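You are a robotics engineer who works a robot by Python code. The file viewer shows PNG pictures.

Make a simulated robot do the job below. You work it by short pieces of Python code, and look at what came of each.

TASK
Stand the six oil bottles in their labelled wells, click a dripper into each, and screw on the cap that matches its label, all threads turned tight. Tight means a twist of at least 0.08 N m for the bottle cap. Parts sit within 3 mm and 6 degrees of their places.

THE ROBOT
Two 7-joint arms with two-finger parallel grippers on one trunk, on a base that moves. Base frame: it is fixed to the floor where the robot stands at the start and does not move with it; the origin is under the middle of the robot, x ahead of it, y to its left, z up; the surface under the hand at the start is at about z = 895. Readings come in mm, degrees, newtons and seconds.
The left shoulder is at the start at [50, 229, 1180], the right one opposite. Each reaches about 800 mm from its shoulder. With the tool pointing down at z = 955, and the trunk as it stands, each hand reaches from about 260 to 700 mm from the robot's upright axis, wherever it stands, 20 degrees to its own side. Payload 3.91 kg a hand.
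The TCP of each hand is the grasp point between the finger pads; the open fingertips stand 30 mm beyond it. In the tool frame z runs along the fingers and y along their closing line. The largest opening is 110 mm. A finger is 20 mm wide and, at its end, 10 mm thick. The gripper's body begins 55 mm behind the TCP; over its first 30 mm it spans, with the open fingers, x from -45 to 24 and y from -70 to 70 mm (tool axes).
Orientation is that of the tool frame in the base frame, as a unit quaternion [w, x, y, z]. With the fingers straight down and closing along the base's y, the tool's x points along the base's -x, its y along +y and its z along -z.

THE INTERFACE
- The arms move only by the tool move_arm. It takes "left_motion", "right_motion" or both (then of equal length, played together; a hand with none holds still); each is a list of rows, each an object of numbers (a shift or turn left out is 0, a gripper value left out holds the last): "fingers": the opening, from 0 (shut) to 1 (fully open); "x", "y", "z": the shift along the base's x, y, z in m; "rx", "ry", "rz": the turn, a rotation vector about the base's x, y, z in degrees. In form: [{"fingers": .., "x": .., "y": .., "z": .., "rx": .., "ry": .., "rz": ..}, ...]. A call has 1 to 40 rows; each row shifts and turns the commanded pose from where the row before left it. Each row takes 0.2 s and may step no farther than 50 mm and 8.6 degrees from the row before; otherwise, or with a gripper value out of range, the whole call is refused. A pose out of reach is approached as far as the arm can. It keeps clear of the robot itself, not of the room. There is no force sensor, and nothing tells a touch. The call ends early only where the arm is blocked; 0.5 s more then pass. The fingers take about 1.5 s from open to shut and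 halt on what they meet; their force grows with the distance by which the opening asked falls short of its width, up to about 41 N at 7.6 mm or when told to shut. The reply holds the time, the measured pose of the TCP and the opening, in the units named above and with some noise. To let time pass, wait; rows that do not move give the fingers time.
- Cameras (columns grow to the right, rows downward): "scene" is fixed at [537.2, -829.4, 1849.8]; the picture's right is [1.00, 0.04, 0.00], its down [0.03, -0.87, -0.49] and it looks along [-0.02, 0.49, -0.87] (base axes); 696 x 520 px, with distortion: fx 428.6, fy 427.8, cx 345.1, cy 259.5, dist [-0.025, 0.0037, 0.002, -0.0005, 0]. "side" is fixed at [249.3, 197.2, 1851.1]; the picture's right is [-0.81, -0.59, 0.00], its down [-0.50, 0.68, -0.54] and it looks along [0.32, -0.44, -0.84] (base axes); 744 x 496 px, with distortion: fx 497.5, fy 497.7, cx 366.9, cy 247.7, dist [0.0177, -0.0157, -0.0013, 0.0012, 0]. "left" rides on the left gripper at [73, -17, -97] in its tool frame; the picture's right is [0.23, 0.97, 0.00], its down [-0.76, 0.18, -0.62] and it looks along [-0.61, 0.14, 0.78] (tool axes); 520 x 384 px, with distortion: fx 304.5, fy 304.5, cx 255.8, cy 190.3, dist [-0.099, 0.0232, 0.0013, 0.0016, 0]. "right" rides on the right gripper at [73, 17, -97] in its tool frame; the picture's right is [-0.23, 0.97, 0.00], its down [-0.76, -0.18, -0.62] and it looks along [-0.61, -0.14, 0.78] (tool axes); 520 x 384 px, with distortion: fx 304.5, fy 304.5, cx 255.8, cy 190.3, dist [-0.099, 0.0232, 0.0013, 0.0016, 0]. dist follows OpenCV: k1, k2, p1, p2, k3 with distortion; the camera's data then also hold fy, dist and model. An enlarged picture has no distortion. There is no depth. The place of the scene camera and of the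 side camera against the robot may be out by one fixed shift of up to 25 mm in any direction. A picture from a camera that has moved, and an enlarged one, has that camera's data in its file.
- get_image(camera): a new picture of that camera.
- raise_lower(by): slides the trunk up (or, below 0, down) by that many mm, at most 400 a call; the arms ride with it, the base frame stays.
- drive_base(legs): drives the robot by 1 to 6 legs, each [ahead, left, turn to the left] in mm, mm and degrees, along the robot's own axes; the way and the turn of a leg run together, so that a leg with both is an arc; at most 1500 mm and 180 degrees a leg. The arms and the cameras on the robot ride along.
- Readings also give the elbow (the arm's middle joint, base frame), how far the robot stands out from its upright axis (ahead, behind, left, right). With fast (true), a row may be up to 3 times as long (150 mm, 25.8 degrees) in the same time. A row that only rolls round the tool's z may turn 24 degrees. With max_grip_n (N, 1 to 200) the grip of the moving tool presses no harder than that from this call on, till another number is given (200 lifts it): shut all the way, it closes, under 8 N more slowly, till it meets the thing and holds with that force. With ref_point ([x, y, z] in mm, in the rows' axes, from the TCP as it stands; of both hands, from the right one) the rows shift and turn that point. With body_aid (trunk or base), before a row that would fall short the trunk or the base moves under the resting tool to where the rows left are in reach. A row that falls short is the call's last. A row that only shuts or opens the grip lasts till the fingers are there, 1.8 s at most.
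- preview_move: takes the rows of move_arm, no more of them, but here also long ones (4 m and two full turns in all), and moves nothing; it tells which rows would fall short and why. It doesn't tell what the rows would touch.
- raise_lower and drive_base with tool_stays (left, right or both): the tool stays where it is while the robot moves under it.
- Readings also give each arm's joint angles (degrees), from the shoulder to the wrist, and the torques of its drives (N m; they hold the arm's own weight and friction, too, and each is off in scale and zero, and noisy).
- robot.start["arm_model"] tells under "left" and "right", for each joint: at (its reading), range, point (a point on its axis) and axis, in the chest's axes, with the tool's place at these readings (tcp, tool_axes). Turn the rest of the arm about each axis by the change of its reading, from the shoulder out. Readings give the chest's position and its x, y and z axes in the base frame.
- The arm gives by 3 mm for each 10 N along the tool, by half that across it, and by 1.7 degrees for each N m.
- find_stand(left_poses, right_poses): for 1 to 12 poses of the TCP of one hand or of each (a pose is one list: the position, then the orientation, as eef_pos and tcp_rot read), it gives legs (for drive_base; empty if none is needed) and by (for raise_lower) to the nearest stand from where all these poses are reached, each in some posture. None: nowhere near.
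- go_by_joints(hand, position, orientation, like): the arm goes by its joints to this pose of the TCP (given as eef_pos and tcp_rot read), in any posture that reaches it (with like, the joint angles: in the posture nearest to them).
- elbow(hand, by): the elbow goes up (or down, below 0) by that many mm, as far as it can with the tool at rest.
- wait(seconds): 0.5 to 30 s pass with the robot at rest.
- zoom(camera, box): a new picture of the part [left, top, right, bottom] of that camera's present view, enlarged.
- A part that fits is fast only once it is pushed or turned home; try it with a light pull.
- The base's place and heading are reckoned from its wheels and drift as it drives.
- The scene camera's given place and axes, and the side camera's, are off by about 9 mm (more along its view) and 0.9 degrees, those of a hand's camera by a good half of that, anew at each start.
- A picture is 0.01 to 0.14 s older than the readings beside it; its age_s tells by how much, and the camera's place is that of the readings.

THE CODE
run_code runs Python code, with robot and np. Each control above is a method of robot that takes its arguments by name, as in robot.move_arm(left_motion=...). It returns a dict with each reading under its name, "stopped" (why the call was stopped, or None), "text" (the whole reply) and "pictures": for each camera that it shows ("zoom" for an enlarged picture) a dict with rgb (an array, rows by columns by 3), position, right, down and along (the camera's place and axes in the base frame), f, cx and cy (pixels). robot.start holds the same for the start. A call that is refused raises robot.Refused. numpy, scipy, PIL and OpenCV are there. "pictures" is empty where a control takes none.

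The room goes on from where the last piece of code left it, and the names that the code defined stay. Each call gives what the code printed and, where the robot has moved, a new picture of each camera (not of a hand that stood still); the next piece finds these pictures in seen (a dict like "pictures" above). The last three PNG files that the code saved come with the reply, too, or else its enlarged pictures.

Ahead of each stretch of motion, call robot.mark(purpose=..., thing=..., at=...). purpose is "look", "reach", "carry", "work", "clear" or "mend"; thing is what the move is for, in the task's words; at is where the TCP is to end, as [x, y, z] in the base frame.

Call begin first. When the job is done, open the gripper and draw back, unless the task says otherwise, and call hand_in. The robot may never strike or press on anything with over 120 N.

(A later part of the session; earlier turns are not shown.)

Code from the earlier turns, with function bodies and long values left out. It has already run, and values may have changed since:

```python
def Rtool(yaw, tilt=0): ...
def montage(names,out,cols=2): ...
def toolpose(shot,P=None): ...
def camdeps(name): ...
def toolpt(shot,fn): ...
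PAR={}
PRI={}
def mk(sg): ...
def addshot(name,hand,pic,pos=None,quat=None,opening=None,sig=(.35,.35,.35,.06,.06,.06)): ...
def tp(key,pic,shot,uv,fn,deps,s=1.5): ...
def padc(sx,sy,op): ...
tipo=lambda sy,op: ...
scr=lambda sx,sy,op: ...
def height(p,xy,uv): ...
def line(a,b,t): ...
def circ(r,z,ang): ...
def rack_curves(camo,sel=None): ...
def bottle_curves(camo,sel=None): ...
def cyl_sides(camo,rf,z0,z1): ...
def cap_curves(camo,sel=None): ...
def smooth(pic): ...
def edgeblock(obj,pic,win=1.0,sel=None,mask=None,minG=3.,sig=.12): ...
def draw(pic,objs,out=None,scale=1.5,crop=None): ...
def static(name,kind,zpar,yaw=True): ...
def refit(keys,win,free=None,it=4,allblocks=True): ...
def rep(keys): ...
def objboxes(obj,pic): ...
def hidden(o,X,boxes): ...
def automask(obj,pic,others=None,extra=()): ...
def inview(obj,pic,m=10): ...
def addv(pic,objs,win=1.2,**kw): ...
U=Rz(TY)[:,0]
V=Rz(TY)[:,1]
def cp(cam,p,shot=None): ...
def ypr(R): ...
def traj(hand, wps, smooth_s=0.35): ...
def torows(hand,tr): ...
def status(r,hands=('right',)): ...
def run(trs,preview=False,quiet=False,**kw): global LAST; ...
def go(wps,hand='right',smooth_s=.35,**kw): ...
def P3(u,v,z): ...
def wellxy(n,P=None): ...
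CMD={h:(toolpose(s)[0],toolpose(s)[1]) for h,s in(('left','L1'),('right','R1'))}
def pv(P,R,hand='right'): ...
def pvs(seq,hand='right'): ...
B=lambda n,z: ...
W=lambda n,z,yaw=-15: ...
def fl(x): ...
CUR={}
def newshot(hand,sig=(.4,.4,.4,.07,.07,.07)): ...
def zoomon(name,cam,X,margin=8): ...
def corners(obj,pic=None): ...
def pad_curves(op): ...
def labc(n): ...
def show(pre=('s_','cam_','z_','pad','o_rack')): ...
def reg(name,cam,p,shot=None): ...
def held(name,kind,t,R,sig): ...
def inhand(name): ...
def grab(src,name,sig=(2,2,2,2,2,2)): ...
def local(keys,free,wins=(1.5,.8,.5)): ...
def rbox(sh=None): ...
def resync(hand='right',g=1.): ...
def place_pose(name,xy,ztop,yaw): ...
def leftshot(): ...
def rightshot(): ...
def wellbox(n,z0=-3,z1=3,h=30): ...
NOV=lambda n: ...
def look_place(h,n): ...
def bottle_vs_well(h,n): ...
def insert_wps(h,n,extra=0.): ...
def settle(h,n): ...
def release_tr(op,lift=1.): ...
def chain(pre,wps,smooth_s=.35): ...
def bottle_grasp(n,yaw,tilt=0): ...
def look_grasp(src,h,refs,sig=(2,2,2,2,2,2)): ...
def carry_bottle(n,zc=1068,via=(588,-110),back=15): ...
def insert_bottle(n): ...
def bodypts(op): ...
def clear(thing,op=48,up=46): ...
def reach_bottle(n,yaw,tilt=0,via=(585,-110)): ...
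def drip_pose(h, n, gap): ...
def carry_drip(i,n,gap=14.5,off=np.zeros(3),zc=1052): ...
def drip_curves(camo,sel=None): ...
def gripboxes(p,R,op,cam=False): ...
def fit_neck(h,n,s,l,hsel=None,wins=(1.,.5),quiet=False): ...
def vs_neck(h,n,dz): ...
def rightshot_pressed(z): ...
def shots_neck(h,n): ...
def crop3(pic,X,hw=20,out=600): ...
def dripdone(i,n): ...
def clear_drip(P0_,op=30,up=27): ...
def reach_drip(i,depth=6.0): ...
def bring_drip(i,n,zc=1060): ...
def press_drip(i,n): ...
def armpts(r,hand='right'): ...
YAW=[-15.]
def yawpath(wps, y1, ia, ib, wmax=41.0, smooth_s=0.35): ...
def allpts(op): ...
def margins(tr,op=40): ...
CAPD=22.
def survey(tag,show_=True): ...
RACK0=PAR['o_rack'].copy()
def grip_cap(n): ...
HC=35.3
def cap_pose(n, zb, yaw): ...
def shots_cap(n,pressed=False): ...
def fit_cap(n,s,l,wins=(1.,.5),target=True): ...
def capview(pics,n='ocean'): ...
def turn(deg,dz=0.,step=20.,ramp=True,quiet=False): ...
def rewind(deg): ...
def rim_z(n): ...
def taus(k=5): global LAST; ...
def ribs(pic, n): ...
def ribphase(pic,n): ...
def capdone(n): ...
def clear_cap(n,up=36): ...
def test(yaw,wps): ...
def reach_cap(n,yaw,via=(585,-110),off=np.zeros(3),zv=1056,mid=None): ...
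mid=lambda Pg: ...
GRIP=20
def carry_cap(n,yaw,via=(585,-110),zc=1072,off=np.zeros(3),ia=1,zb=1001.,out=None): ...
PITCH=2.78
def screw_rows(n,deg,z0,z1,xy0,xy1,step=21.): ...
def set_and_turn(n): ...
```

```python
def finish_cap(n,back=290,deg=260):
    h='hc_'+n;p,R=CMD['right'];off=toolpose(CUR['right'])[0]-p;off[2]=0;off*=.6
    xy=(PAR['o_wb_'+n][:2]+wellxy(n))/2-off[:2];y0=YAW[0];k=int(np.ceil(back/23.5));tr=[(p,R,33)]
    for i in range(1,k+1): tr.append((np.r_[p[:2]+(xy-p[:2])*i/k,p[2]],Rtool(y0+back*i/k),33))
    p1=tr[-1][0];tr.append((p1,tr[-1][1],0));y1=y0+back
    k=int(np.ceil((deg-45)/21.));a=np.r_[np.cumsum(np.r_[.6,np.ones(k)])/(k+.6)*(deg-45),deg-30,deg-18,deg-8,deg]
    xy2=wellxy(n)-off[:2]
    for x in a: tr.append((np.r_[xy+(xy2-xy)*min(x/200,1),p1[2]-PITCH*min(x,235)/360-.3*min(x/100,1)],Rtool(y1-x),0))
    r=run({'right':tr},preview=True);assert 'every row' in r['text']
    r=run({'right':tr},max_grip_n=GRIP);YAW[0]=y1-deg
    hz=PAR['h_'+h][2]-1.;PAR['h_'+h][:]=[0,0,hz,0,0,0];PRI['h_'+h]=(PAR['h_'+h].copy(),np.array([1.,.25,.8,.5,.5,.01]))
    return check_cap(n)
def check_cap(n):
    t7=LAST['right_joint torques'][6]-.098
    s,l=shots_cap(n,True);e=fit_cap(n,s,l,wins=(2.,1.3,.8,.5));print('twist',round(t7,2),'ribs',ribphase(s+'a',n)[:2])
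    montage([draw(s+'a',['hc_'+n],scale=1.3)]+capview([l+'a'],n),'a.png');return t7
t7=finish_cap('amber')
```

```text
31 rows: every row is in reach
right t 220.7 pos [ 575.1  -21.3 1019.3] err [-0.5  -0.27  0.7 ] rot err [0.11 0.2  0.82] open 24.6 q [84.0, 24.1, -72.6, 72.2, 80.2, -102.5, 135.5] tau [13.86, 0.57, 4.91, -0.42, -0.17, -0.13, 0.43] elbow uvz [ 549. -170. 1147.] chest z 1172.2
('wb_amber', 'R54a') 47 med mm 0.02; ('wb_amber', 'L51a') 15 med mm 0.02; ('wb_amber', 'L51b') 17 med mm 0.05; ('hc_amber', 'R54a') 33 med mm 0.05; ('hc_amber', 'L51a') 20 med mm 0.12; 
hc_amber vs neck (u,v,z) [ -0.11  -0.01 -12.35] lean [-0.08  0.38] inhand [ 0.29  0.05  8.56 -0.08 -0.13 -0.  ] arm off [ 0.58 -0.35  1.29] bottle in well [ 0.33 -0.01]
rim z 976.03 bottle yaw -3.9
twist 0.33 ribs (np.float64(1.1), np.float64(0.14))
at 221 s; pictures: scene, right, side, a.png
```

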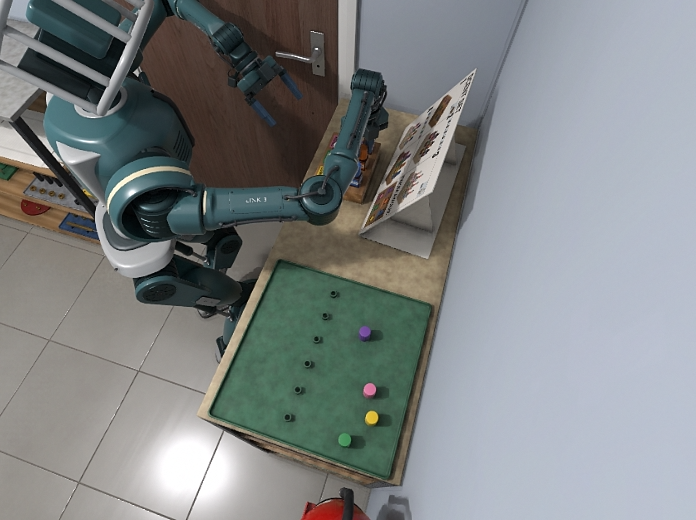

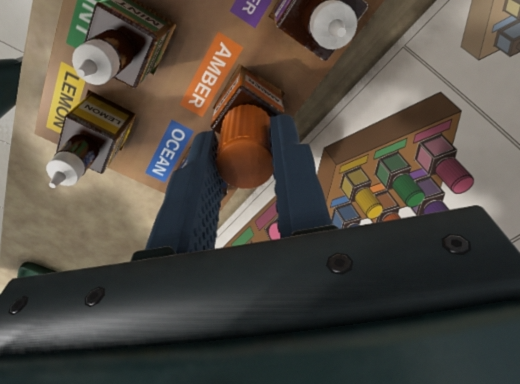

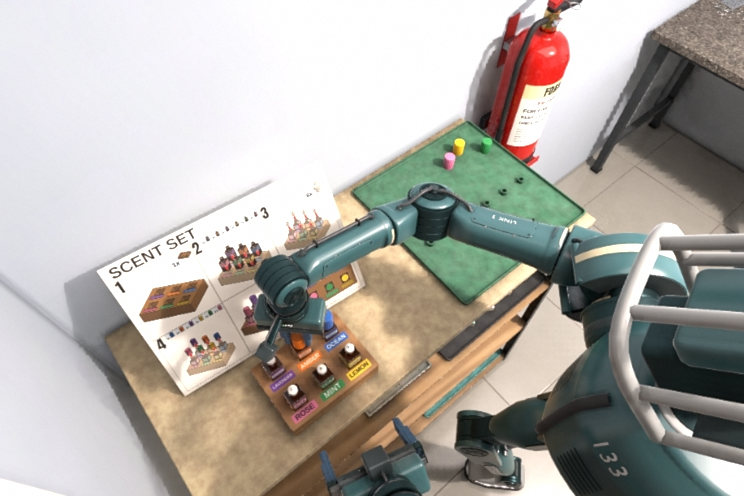

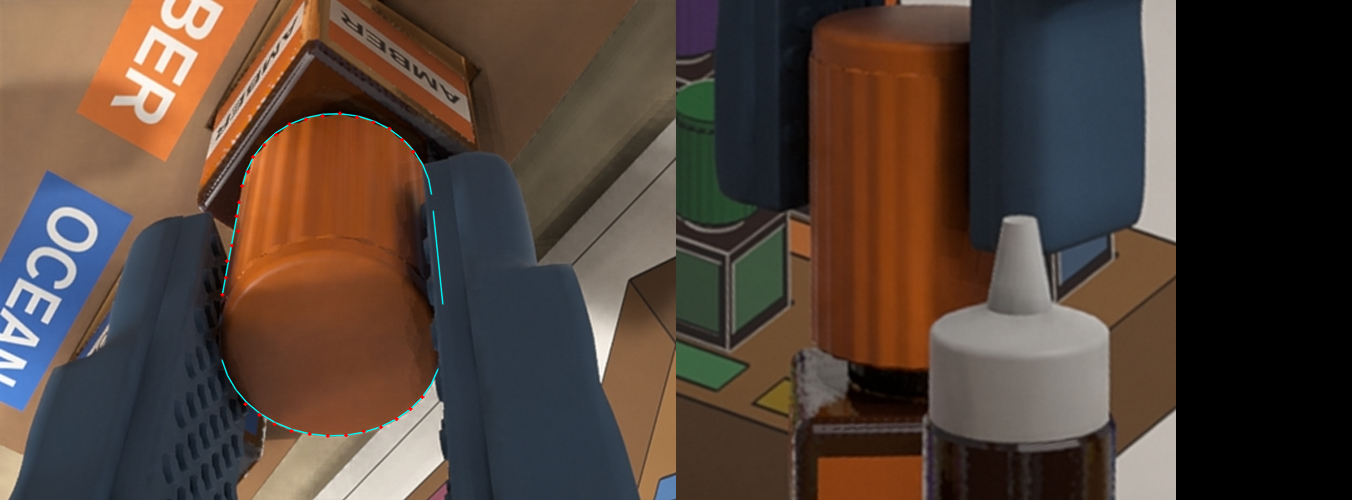

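```python
GRIP=17
clear_cap('amber')
reach_cap('lavender',70,via=(585,-110),off=np.array([.6,-.5,-.5]))
ks=survey('w4');print('rack since the start',PAR['o_rack']-RACK0)
grip_cap('lavender')
t,_=inhand('hc_lavender');assert 23<LAST['right_opening']<26 and abs(t[0])<1.5
e=carry_cap('lavender',231,off=np.array([-.5,.6,.6]))
```

```text
margins wall 95 hose 223 ext 235 sheet 61 left hand 152
22 rows: every row is in reach
right t 226.6 pos [ 594.  -502.4  971.1] err [-0.65 -1.2   1.81] rot err [-0.07  0.09  0.05] open 39.5 q [67.3, 96.9, -73.8, 95.5, 92.1, -83.6, -41.1] tau [3.82, 5.9, 5.39, -1.05, -0.17, 0.11, 0.1] elbow uvz [ 473. -525. 1194.] chest z 1180.9
('c_lavender', 'R55a') 48 med mm 0.05; 
arm off [-0.01 -0.27  1.32] [-0.03  0.1   0.13]
rack moved [ 0.01 -0.01 -0.  ] left [ 354.04   72.91 1068.18]
ocean [-0.06  0.17] -3.1 | amber [0.03 0.05] -3.6 | lavender [-0.13  0.11] 0.2 | lemon [ 0.06 -0.  ] -0.3 | mint [-0.48  0.33] -0.1 | rose [ 0.89 -0.59] -0.3 | 
rack since the start [ 0.05 -0.05 -0.01]
resync [-0.01 -0.27  1.32] [-0.03  0.1   0.13]
right t 229.1 pos [ 595.5 -502.9  943. ] err [ 0.24 -1.17  0.21] rot err [ 0.04 -0.25  0.05] open 24.1 q [64.8, 96.2, -76.2, 94.9, 91.6, -78.4, -41.1] tau [3.31, 6.04, 4.54, -0.68, -0.09, 0.01, 0.08] elbow uvz [ 478. -523. 1191.] chest z 1180.9
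('hc_lavender', 'R56a') 32 med mm 0.05; 
in hand [ 0.11 -0.02  8.68] [ 0.3  -0.42  0.  ] arm off [ 0.19 -0.37  0.37]
margins wall 94 hose 223 ext 235 sheet 46 left hand 133
24 rows: every row is in reach
right t 234.5 pos [ 592.4   37.3 1044.9] err [ 0.08 -0.66  0.52] rot err [ 0.31 -0.11  0.29] open 24.1 q [89.8, 11.0, -77.6, 50.8, 82.1, -99.2, -162.1] tau [16.05, -0.26, 3.93, 0.07, -0.14, 0.03, 0.14] elbow uvz [ 512. -104. 1186.] chest z 1184.6
('wb_lavender', 'R57a') 53 med mm 0.04; ('hc_lavender', 'R57a') 33 med mm 0.11; ('hc_lavender', 'L53a') 28 med mm 0.09; 
hc_lavender vs neck (u,v,z) [ 0.25 -0.61 11.73] lean [0.16 0.37] inhand [ 0.1  -0.01  8.81  0.04 -0.61  0.  ] arm off [-0.39 -0.11 -0.16] bottle in well [-0.19 -0.15]
rim z 1000.1 bottle yaw 0.2
at 235 s; pictures: scene, right, side, a.png
```

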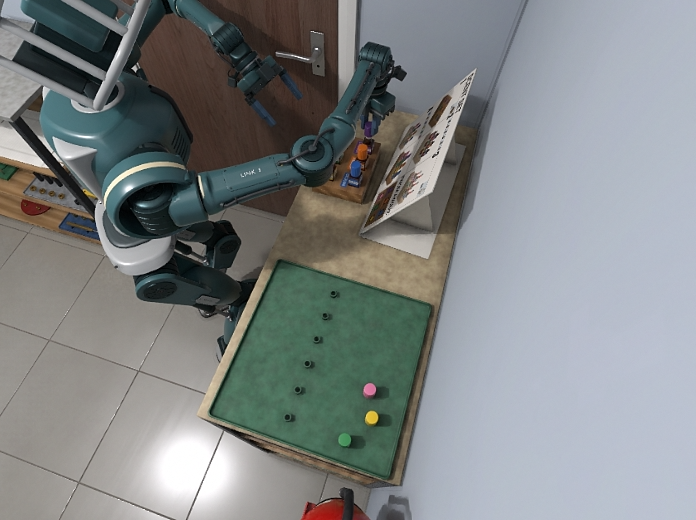

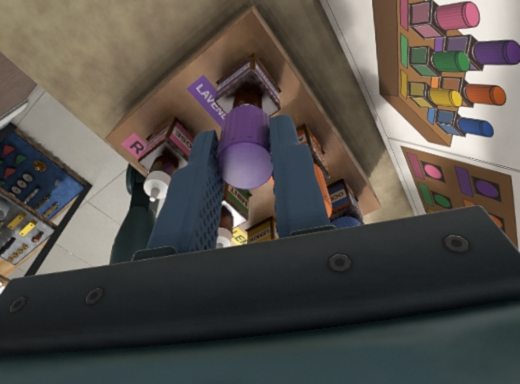

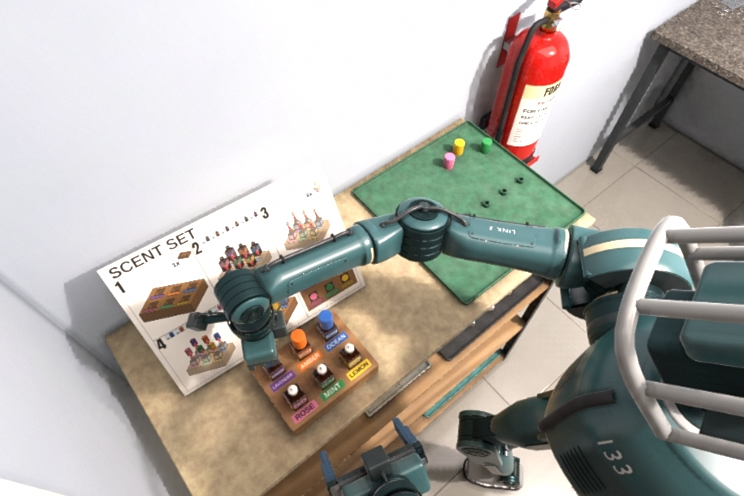

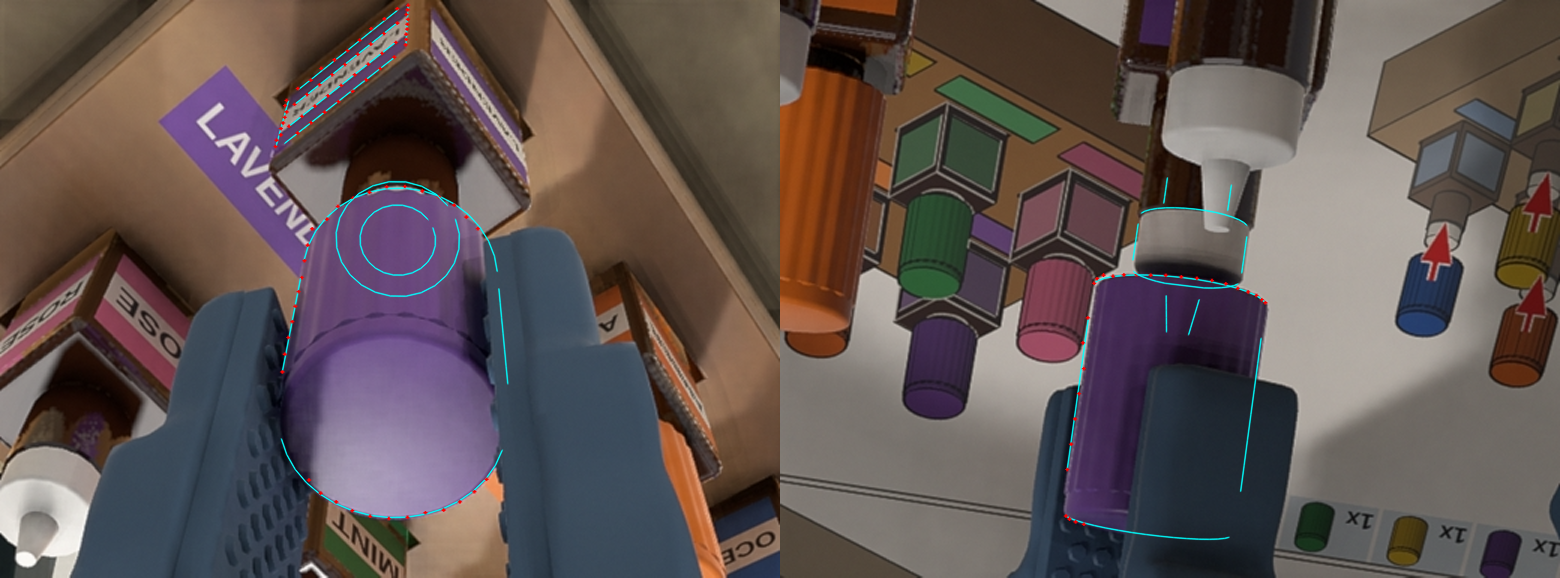

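```python
zr=set_and_turn('lavender')
assert 976.9<zr<978.3
t7=finish_cap('lavender',back=280,deg=255)
```

```text
resync [-0.39 -0.11 -0.16] [0.21 0.04 0.37]
25 rows: every row is in reach
right t 239.9 pos [ 592.2   38.  1021.8] err [ 0.35 -0.38  1.13] rot err [-0.25 -0.06 -0.19] open 24.1 q [80.3, 7.9, -59.8, 50.7, 63.4, -105.4, 164.7] tau [14.03, -0.47, 2.8, 1.18, -0.08, 0.06, 0.12] elbow uvz [ 502.  -94. 1140.] chest z 1183.5
('wb_lavender', 'R58a') 30 med mm 0.02; ('wb_lavender', 'L54b') 3 med mm 0.06; ('hc_lavender', 'R58a') 33 med mm 0.07; ('hc_lavender', 'L54a') 19 med mm 0.11; 
hc_lavender vs neck (u,v,z) [  0.08   0.09 -10.45] lean [-0.05  0.17] inhand [-0.13  0.03  8.63  0.24  0.07 -0.  ] arm off [0.42 0.21 1.18] bottle in well [ 0.29 -0.24]
rim z 977.93 bottle yaw -3.6
turned 329.0 ribs (np.float64(-5.6), np.float64(0.33))
29 rows: every row is in reach
right t 247.3 pos [ 591.8   39.3 1018.4] err [ 0.09  0.9  -0.16] rot err [-0.02  0.16  0.25] open 24.7 q [81.1, 8.6, -62.6, 50.9, 66.2, -104.0, 139.9] tau [15.11, 0.98, 3.76, 1.21, -0.25, 0.09, 0.35] elbow uvz [ 504.  -96. 1141.] chest z 1183.4
('wb_lavender', 'R59a') 43 med mm 0.03; ('wb_lavender', 'L55a') 3 med mm 0.2; ('wb_lavender', 'L55b') 3 med mm 0.06; ('hc_lavender', 'R59a') 33 med mm 0.06; ('hc_lavender', 'L55a') 14 med mm 0.11; 
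hc_lavender vs neck (u,v,z) [ -0.08   0.12 -12.38] lean [-0.1   0.26] inhand [ 0.14  0.04  7.41  0.07 -0.18  0.  ] arm off [0.45 0.2  0.15] bottle in well [ 0.26 -0.05]
rim z 976.0 bottle yaw -3.9
twist 0.25 ribs (np.float64(-6.5), np.float64(0.23))
at 247 s; pictures: scene, right, side, a.png
```

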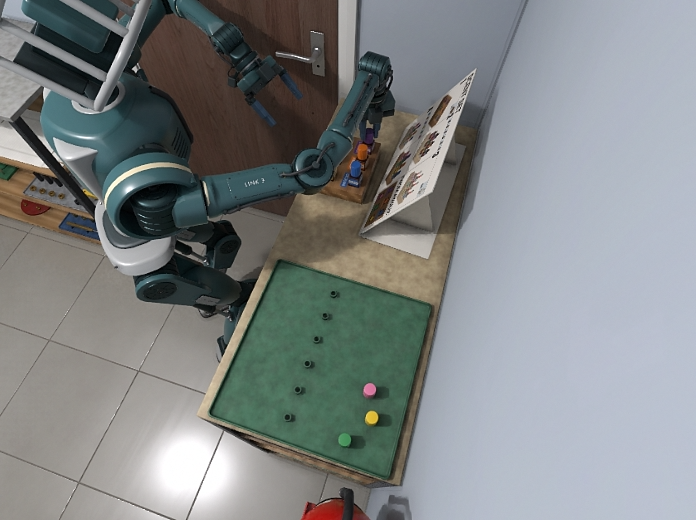

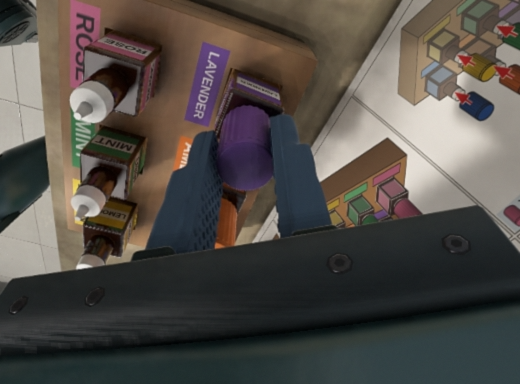

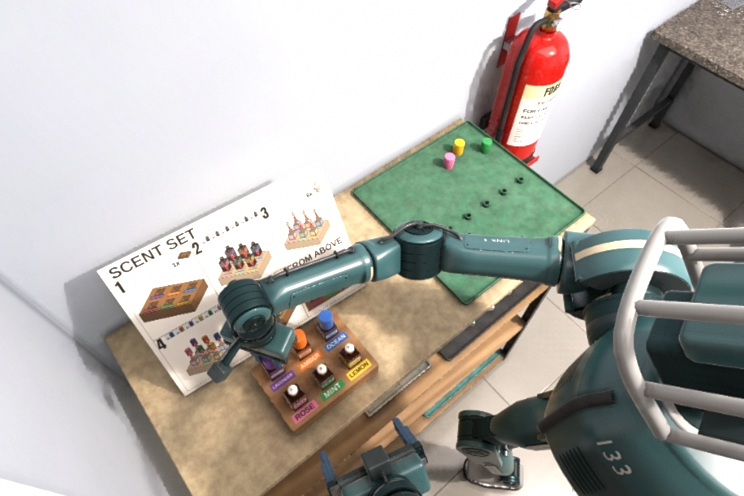

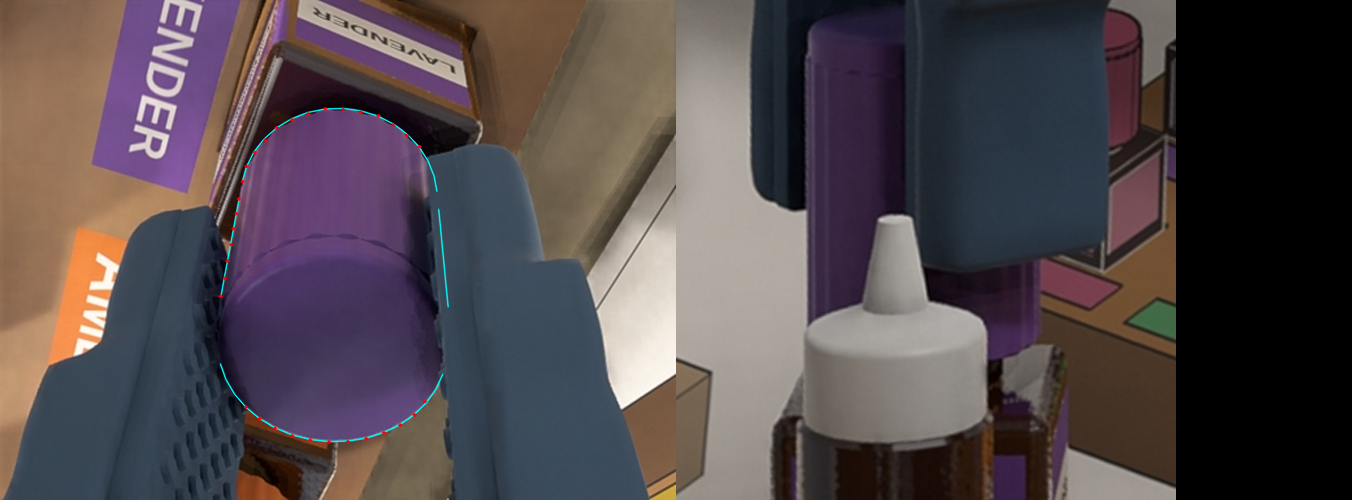

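```python
clear_cap('lavender')
reach_cap('lemon',70,via=(585,-110),off=np.array([.6,-.4,.2]))
ks=survey('w5');print('rack since the start',PAR['o_rack']-RACK0)
grip_cap('lemon')
t,_=inhand('hc_lemon');assert 23<LAST['right_opening']<26 and abs(t[0])<1.5
e=carry_cap('lemon',256,via=(560,-110),zc=1068,off=np.array([-.5,.3,.2]),out=lambda p0:[dict(p=p0+[0,0,40],v=130),dict(p=p0+[0,0,64]-20*U+38*V)])
```

```text
margins wall 30 hose 43 ext 59 sheet 56 left hand 148
24 rows: every row is in reach
right t 253.5 pos [ 613.3 -684.5  968.1] err [ 0.65  0.25 -0.49] rot err [ 0.03  0.16 -0.27] open 39.7 q [70.9, 97.6, -81.5, 61.2, 97.3, -82.3, -76.4] tau [2.64, 5.23, 4.9, -1.57, -0.26, -0.05, 0.1] elbow uvz [ 473. -526. 1196.] chest z 1186.5
('c_lemon', 'R60a') 48 med mm 0.06; ('c_rose', 'R60b') 19 med mm 0.03; ('c_mint', 'R60b') 12 med mm 0.42; 
arm off [ 0.3   0.6  -0.71] [ 0.06  0.21 -0.32]
rack moved [-0.  0. -0.] left [ 354.05   72.91 1068.18]
ocean [-0.06  0.18] -3.1 | amber [0.03 0.05] -3.5 | lavender [0.09 0.03] -3.5 | lemon [0.05 0.  ] -0.2 | mint [-0.48  0.33] -0.1 | rose [ 0.88 -0.59] -0.3 | 
rack since the start [ 0.05 -0.05 -0.02]
resync [ 0.3   0.6  -0.71] [ 0.06  0.21 -0.32]
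right t 255.8 pos [ 613.5 -685.8  943.3] err [ 0.28 -0.81  0.51] rot err [ 0.2  -0.28  0.05] open 24.1 q [69.2, 97.2, -83.8, 61.0, 99.5, -78.4, -77.1] tau [2.62, 6.21, 4.38, -1.55, -0.13, 0.07, 0.11] elbow uvz [ 472. -526. 1189.] chest z 1179.2
('hc_lemon', 'R61a') 32 med mm 0.05; ('c_rose', 'R61b') 8 med mm 0.03; ('c_mint', 'R61b') 9 med mm 0.08; 
in hand [ 0.31 -0.02  8.43] [ 0.2  0.  -0. ] arm off [0.32 0.58 0.46]
margins wall 30 hose 43 ext 59 sheet 53 left hand 99
28 rows: every row is in reach
right t 261.7 pos [ 490.3  -63.1 1044.6] err [-0.46 -0.15  0.07] rot err [0.04 0.32 0.19] open 24.0 q [88.3, 34.8, -78.2, 98.9, 90.6, -100.8, -162.1] tau [12.12, 0.63, 5.59, -0.34, -0.2, 0.19, 0.09] elbow uvz [ 568. -219. 1179.] chest z 1182.3
('wb_lemon', 'R62a') 40 med mm 0.06; ('wb_lemon', 'L57a') 40 med mm 0.08; ('wb_lemon', 'L57b') 107 med mm 0.05; ('hc_lemon', 'R62a') 33 med mm 0.07; ('hc_lemon', 'L57a') 28 med mm 0.06; 
hc_lemon vs neck (u,v,z) [ 0.28 -0.16 12.91] lean [-0.07  0.07] inhand [ 0.64 -0.02  8.16 -0.16 -0.24  0.  ] arm off [-0.22 -0.3   0.22] bottle in well [ 0.18 -0.06]
rim z 1001.29 bottle yaw 0.1
at 262 s; pictures: scene, right, side, a.png
```

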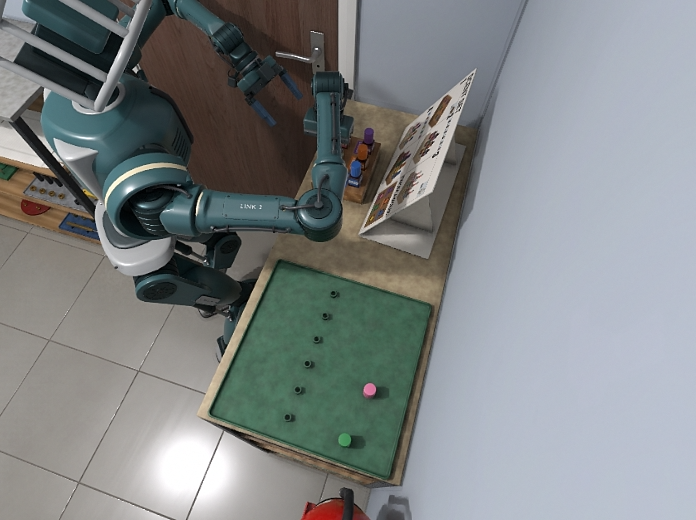

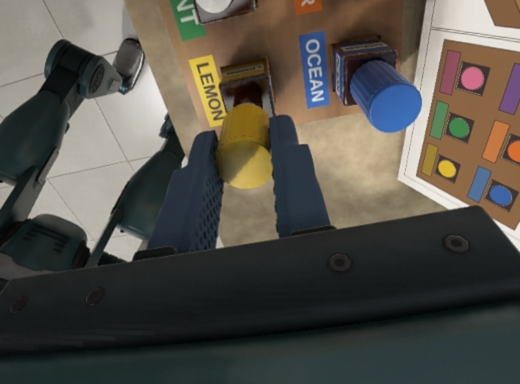

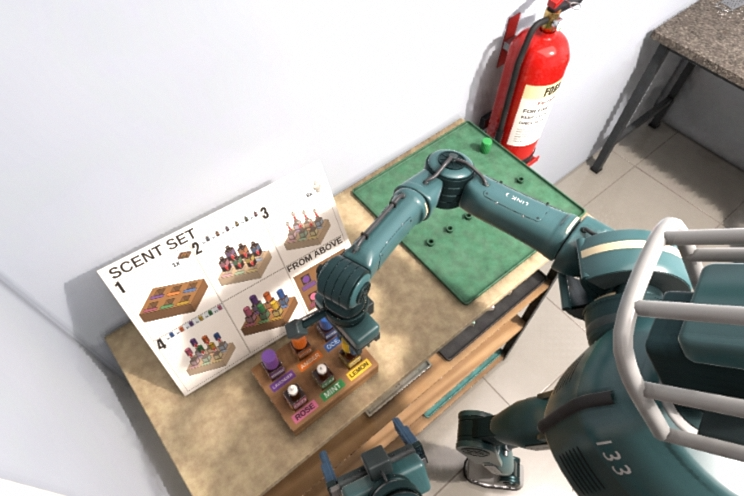

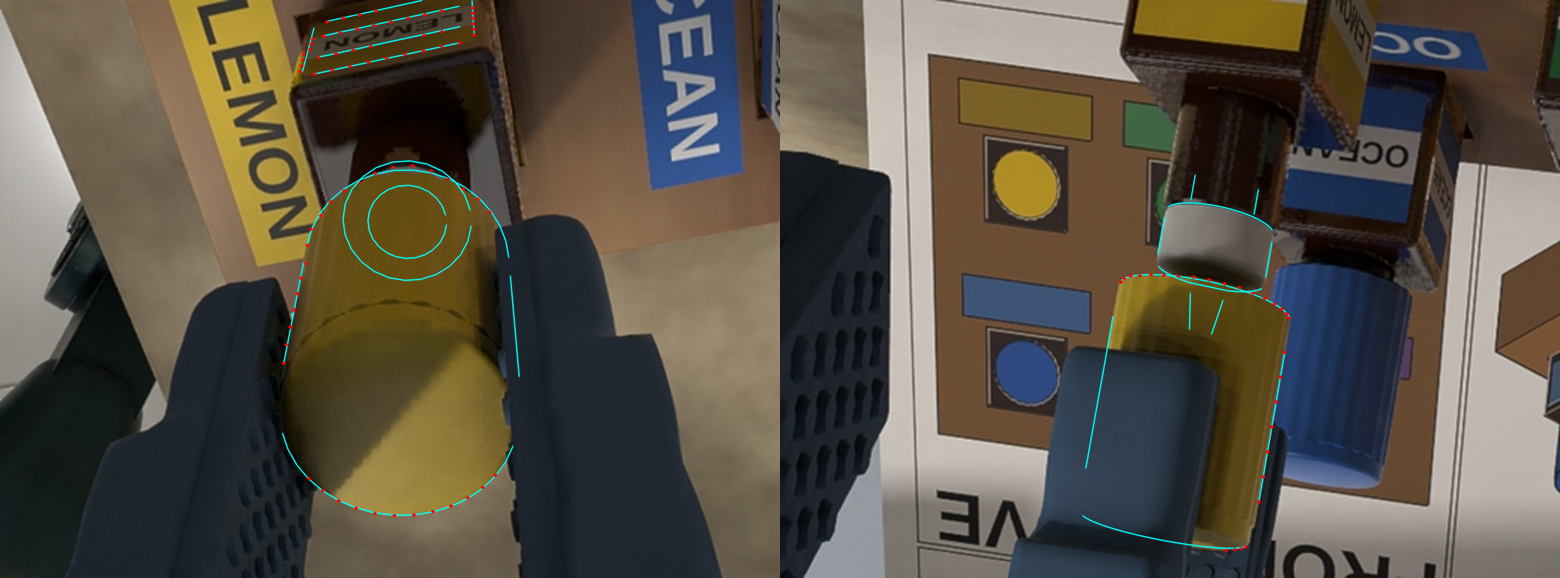

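```python
for n in('lemon','mint','rose'): assert margins([(np.r_[wellxy(n),1018],Rtool(y),0) for y in range(0,360,10)],33)>25
zr=set_and_turn('lemon')
assert 976.9<zr<978.3
t7=finish_cap('lemon',back=275,deg=255)
```

```text
margins wall 275 hose 655 ext 662 sheet 127 left hand 73
margins wall 275 hose 713 ext 721 sheet 132 left hand 65
margins wall 274 hose 772 ext 780 sheet 136 left hand 52
resync [-0.22 -0.3   0.22] [0.01 0.34 0.26]
25 rows: every row is in reach
right t 267.1 pos [ 488.9  -63.4 1021.7] err [-1.66 -0.4   1.68] rot err [-0.16 -0.02 -0.33] open 24.0 q [83.4, 34.5, -76.2, 99.5, 86.3, -100.9, 167.3] tau [11.09, 0.1, 4.7, -0.55, -0.14, 0.04, 0.19] elbow uvz [ 566. -222. 1155.] chest z 1182.5
('wb_lemon', 'R63a') 45 med mm 0.04; ('wb_lemon', 'L58a') 48 med mm 0.07; ('wb_lemon', 'L58b') 108 med mm 0.07; ('hc_lemon', 'R63a') 32 med mm 0.03; ('hc_lemon', 'L58a') 29 med mm 0.1; 
hc_lemon vs neck (u,v,z) [ -0.14   0.09 -10.67] lean [-0.31  0.07] inhand [ 0.67 -0.01  8.21 -0.02 -0.24  0.  ] arm off [-0.18  0.15  1.2 ] bottle in well [ 0.22 -0.06]
rim z 977.71 bottle yaw -3.3
turned 329.0 ribs (np.float64(-1.2), np.float64(0.02))
29 rows: every row is in reach
right t 274.5 pos [ 489.4  -61.9 1018.6] err [-0.97  0.52  0.7 ] rot err [0.05 0.1  0.38] open 24.9 q [83.1, 34.5, -76.2, 99.5, 86.0, -100.7, 146.6] tau [11.77, 1.08, 5.19, -0.41, -0.18, 0.14, 0.35] elbow uvz [ 568. -219. 1154.] chest z 1182.4
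('wb_lemon', 'R64a') 85 med mm 0.03; ('wb_lemon', 'L59a') 50 med mm 0.07; ('wb_lemon', 'L59b') 107 med mm 0.06; ('hc_lemon', 'R64a') 33 med mm 0.04; ('hc_lemon', 'L59a') 26 med mm 0.11; 
hc_lemon vs neck (u,v,z) [  0.12   0.03 -12.5 ] lean [-0.17  0.05] inhand [ 0.28  0.    7.58  0.16 -0.4   0.  ] arm off [ 0.47 -0.15  0.85] bottle in well [0.37 0.02]
rim z 975.88 bottle yaw -3.5
twist 0.25 ribs (np.float64(-5.6), np.float64(0.26))
at 275 s; pictures: scene, right, side, a.png
```

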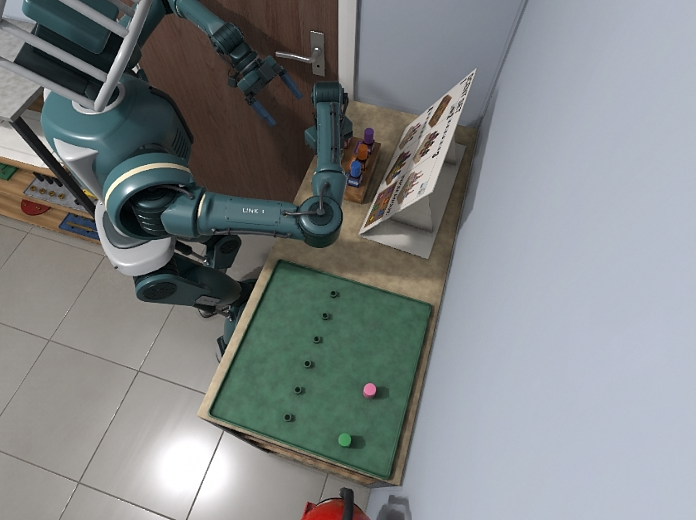

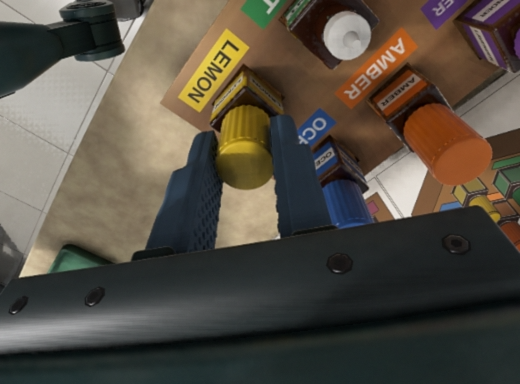

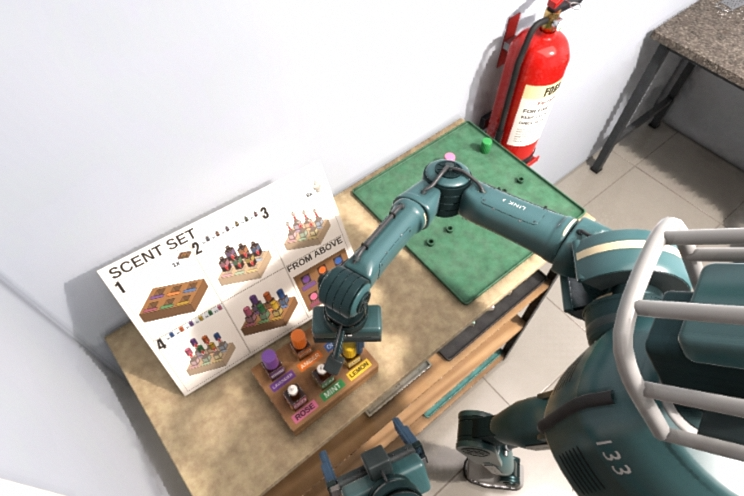

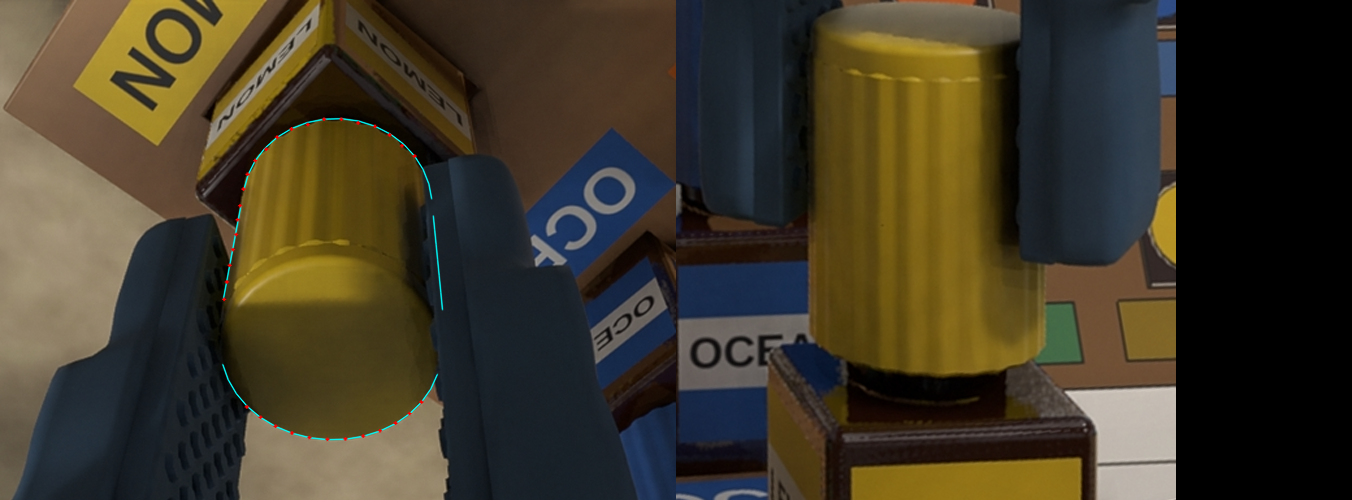

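```python
Pg=np.r_[PAR['o_c_mint'],PAR['z_c'][0]-CAPD+30]
def dense(op):
    P=[]
    for X,Y,Zz in [((-24,24),(-66,66),(-112,-55)),((-46,-24),(-25,25),(-115,-65)),((51,97),(-5,39),(-132,-84))]:
        P+=[[x,y,z] for x in np.linspace(*X,4) for y in np.linspace(*Y,7) for z in Zz]
    return np.r_[np.array(P),bodypts(op)[:-48],[[42*np.cos(a),42*np.sin(a),z] for a in np.linspace(0,6.28,16) for z in(-120,-220)]]
allpts=dense
for y in(-45,-30,-15,0,15,30,45,130,140):
    print(y,end=' ');margins([(Pg,Rtool(y),0)])
print(YAW)
```

```text
-45 margins wall 84 hose 36 ext 32 sheet 391 left hand 656
-30 margins wall 87 hose 23 ext 27 sheet 403 left hand 663
-15 margins wall 92 hose 16 ext 30 sheet 407 left hand 678
0 margins wall 87 hose 19 ext 29 sheet 403 left hand 689
15 margins wall 84 hose 19 ext 27 sheet 404 left hand 693
30 margins wall 75 hose 17 ext 33 sheet 409 left hand 689
45 margins wall 69 hose 28 ext 29 sheet 419 left hand 690
130 margins wall 56 hose 5 ext 15 sheet 405 left hand 707
140 margins wall 48 hose 18 ext 29 sheet 403 left hand 704
[-53.0]
at 275 s; pictures: none, as the robot has not moved
```

```python
clear_cap('lemon')
reach_cap('mint',40,via=(545,-110),off=np.array([.7,0,-.2]))
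ks=survey('w6');print('rack since the start',PAR['o_rack']-RACK0)
grip_cap('mint')
t,_=inhand('hc_mint');assert 23<LAST['right_opening']<26 and abs(t[0])<1.5
e=carry_cap('mint',252,via=(570,-110),zc=1072,off=np.array([-.5,-.2,.2]),out=lambda p0:[dict(p=p0+[0,0,36],v=130),dict(p=p0+[0,0,62]-22*U+55*V)])
```

```text
margins wall 71 hose 23 ext 37 sheet 75 left hand 113
20 rows: every row is in reach
right t 280.0 pos [ 557.4 -729.7  970.6] err [-1.06  0.49  1.61] rot err [-0.08  0.22  0.13] open 40.6 q [76.8, 107.4, -87.1, 66.0, 97.5, -83.0, -51.7] tau [-0.05, 3.67, 4.79, -1.66, -0.2, 0.13, 0.08] elbow uvz [ 426. -557. 1194.] chest z 1177.9
('c_mint', 'R65a') 48 med mm 0.04; 
arm off [-0.72  0.36  0.91] [-0.01  0.29  0.11]
rack moved [-0.    0.   -0.01] left [ 354.04   72.83 1068.11]
ocean [-0.05  0.18] -3.1 | amber [0.03 0.05] -3.5 | lavender [0.09 0.03] -3.5 | lemon [ 0.02 -0.02] -3.5 | mint [-0.49  0.32] -0.1 | rose [ 0.88 -0.59] -0.3 | 
rack since the start [ 0.04 -0.05 -0.02]
resync [-0.72  0.36  0.91] [-0.01  0.29  0.11]
right t 282.4 pos [ 559.5 -732.6  942.5] err [ 0.25 -2.34 -0.29] rot err [-0.07 -0.15 -0.12] open 24.2 q [76.5, 106.4, -92.4, 65.1, 100.1, -77.4, -52.3] tau [0.45, 4.3, 4.77, -1.78, -0.14, 0.07, 0.13] elbow uvz [ 434. -554. 1193.] chest z 1177.9
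('hc_mint', 'R66a') 32 med mm 0.04; 
in hand [-0.14 -0.08  7.95] [ 0.18  0.13 -0.  ] arm off [ 0.05 -0.93 -0.04]
margins wall 70 hose 23 ext 37 sheet 62 left hand 90
31 rows: every row is in reach
right t 289.1 pos [ 508.6   -1.9 1044.4] err [ 1.98 -0.11  0.35] rot err [-0.04  0.25  0.02] open 24.2 q [89.8, 23.6, -80.7, 83.5, 89.1, -99.3, -162.1] tau [13.92, 0.52, 5.59, -0.4, -0.11, 0.03, 0.16] elbow uvz [ 547. -161. 1188.] chest z 1184.2
('wb_mint', 'R67a') 49 med mm 0.06; ('wb_mint', 'L61a') 9 med mm 0.01; ('wb_mint', 'L61b') 54 med mm 0.05; ('hc_mint', 'R67a') 33 med mm 0.1; ('hc_mint', 'L61a') 27 med mm 0.09; 
hc_mint vs neck (u,v,z) [ 1.6   0.43 12.55] lean [-0.08 -0.06] inhand [ 0.14 -0.04  7.75 -0.06  0.24  0.  ] arm off [ 1.05 -0.52 -0.07] bottle in well [-0.44  0.26]
rim z 1000.93 bottle yaw -0.0
at 289 s; pictures: scene, right, side, a.png
```

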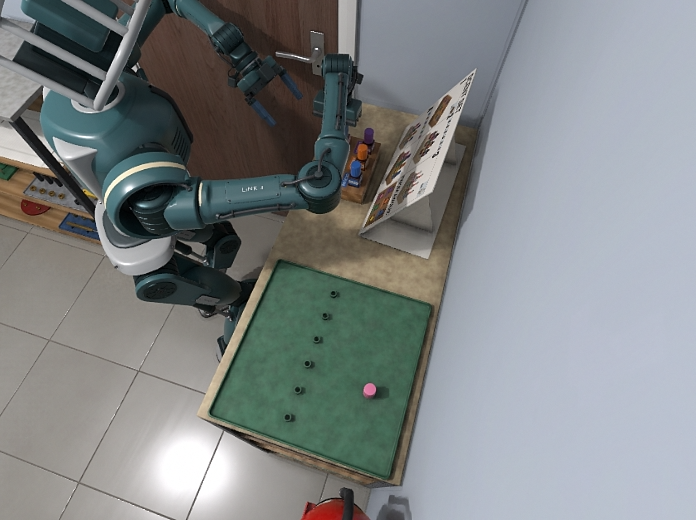

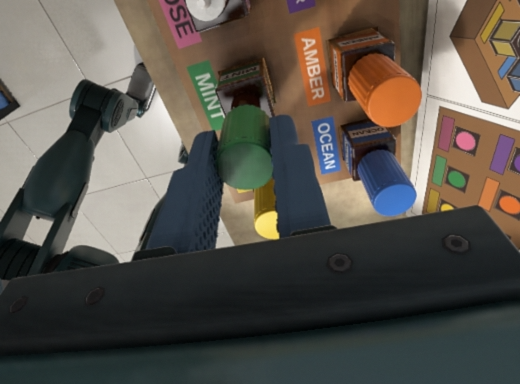

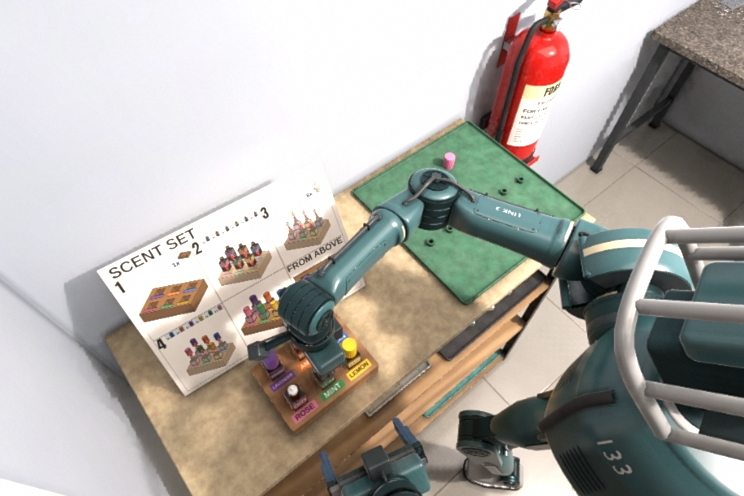

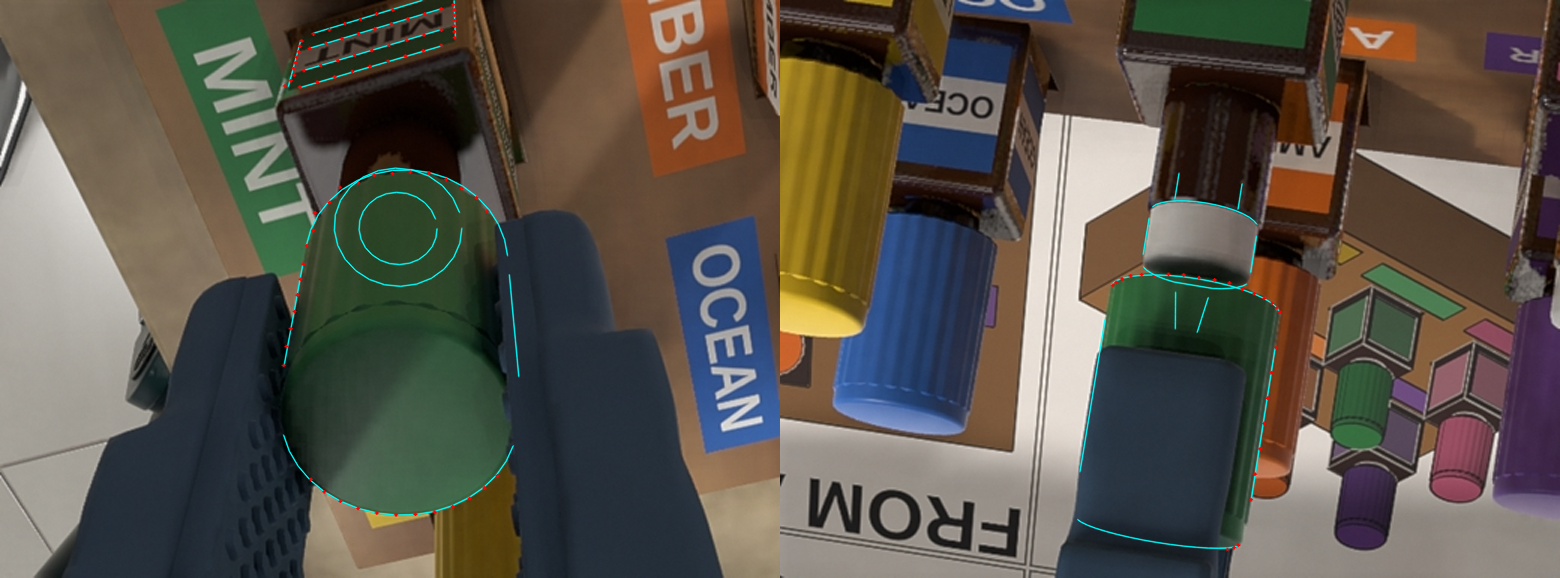

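```python
zr=set_and_turn('mint')
assert 976.9<zr<978.3
t7=finish_cap('mint',back=275,deg=255)
```

```text
resync [ 1.05 -0.52 -0.07] [-0.22  0.26 -0.05]
25 rows: every row is in reach
right t 294.4 pos [ 506.7   -4.  1020.5] err [ 0.41 -1.52  0.89] rot err [ 0.09 -0.07 -0.02] open 24.2 q [81.9, 23.1, -73.8, 84.9, 81.1, -102.0, 166.9] tau [12.22, -0.16, 4.21, -0.06, 0.0, -0.08, 0.17] elbow uvz [ 544. -162. 1150.] chest z 1185.9
('wb_mint', 'R68a') 44 med mm 0.04; ('wb_mint', 'L62a') 12 med mm 0.02; ('wb_mint', 'L62b') 54 med mm 0.06; ('hc_mint', 'R68a') 32 med mm 0.11; ('hc_mint', 'L62a') 28 med mm 0.1; 
hc_mint vs neck (u,v,z) [  0.     0.1  -10.73] lean [-0.31 -0.2 ] inhand [ 0.22 -0.05  7.7  -0.07 -0.08  0.  ] arm off [-0.13 -0.45  1.04] bottle in well [-0.07 -0.24]
rim z 977.65 bottle yaw -3.2
turned 329.0 ribs (np.float64(3.6), np.float64(0.19))
29 rows: every row is in reach
right t 301.9 pos [ 506.2   -2.2 1019.7] err [-0.27  0.07  2.2 ] rot err [ 0.2  -0.11  0.28] open 24.2 q [82.3, 23.2, -74.4, 85.0, 81.6, -101.5, 146.7] tau [12.04, 1.6, 4.39, 0.08, -0.08, -0.34, 0.39] elbow uvz [ 543. -164. 1151.] chest z 1183.4
('wb_mint', 'R69a') 46 med mm 0.04; ('wb_mint', 'L63a') 12 med mm 0.02; ('wb_mint', 'L63b') 54 med mm 0.05; ('hc_mint', 'R69a') 31 med mm 0.08; ('hc_mint', 'L63a') 31 med mm 0.09; 
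hc_mint vs neck (u,v,z) [  0.01   0.15 -12.4 ] lean [-0.42 -0.17] inhand [-0.33  0.03  7.22  0.02 -0.44  0.  ] arm off [-0.34 -0.11  0.99] bottle in well [ 0.22 -0.12]
rim z 975.97 bottle yaw -4.0
twist 0.29 ribs (np.float64(-5.8), np.float64(0.15))
at 302 s; pictures: scene, right, side, a.png
```

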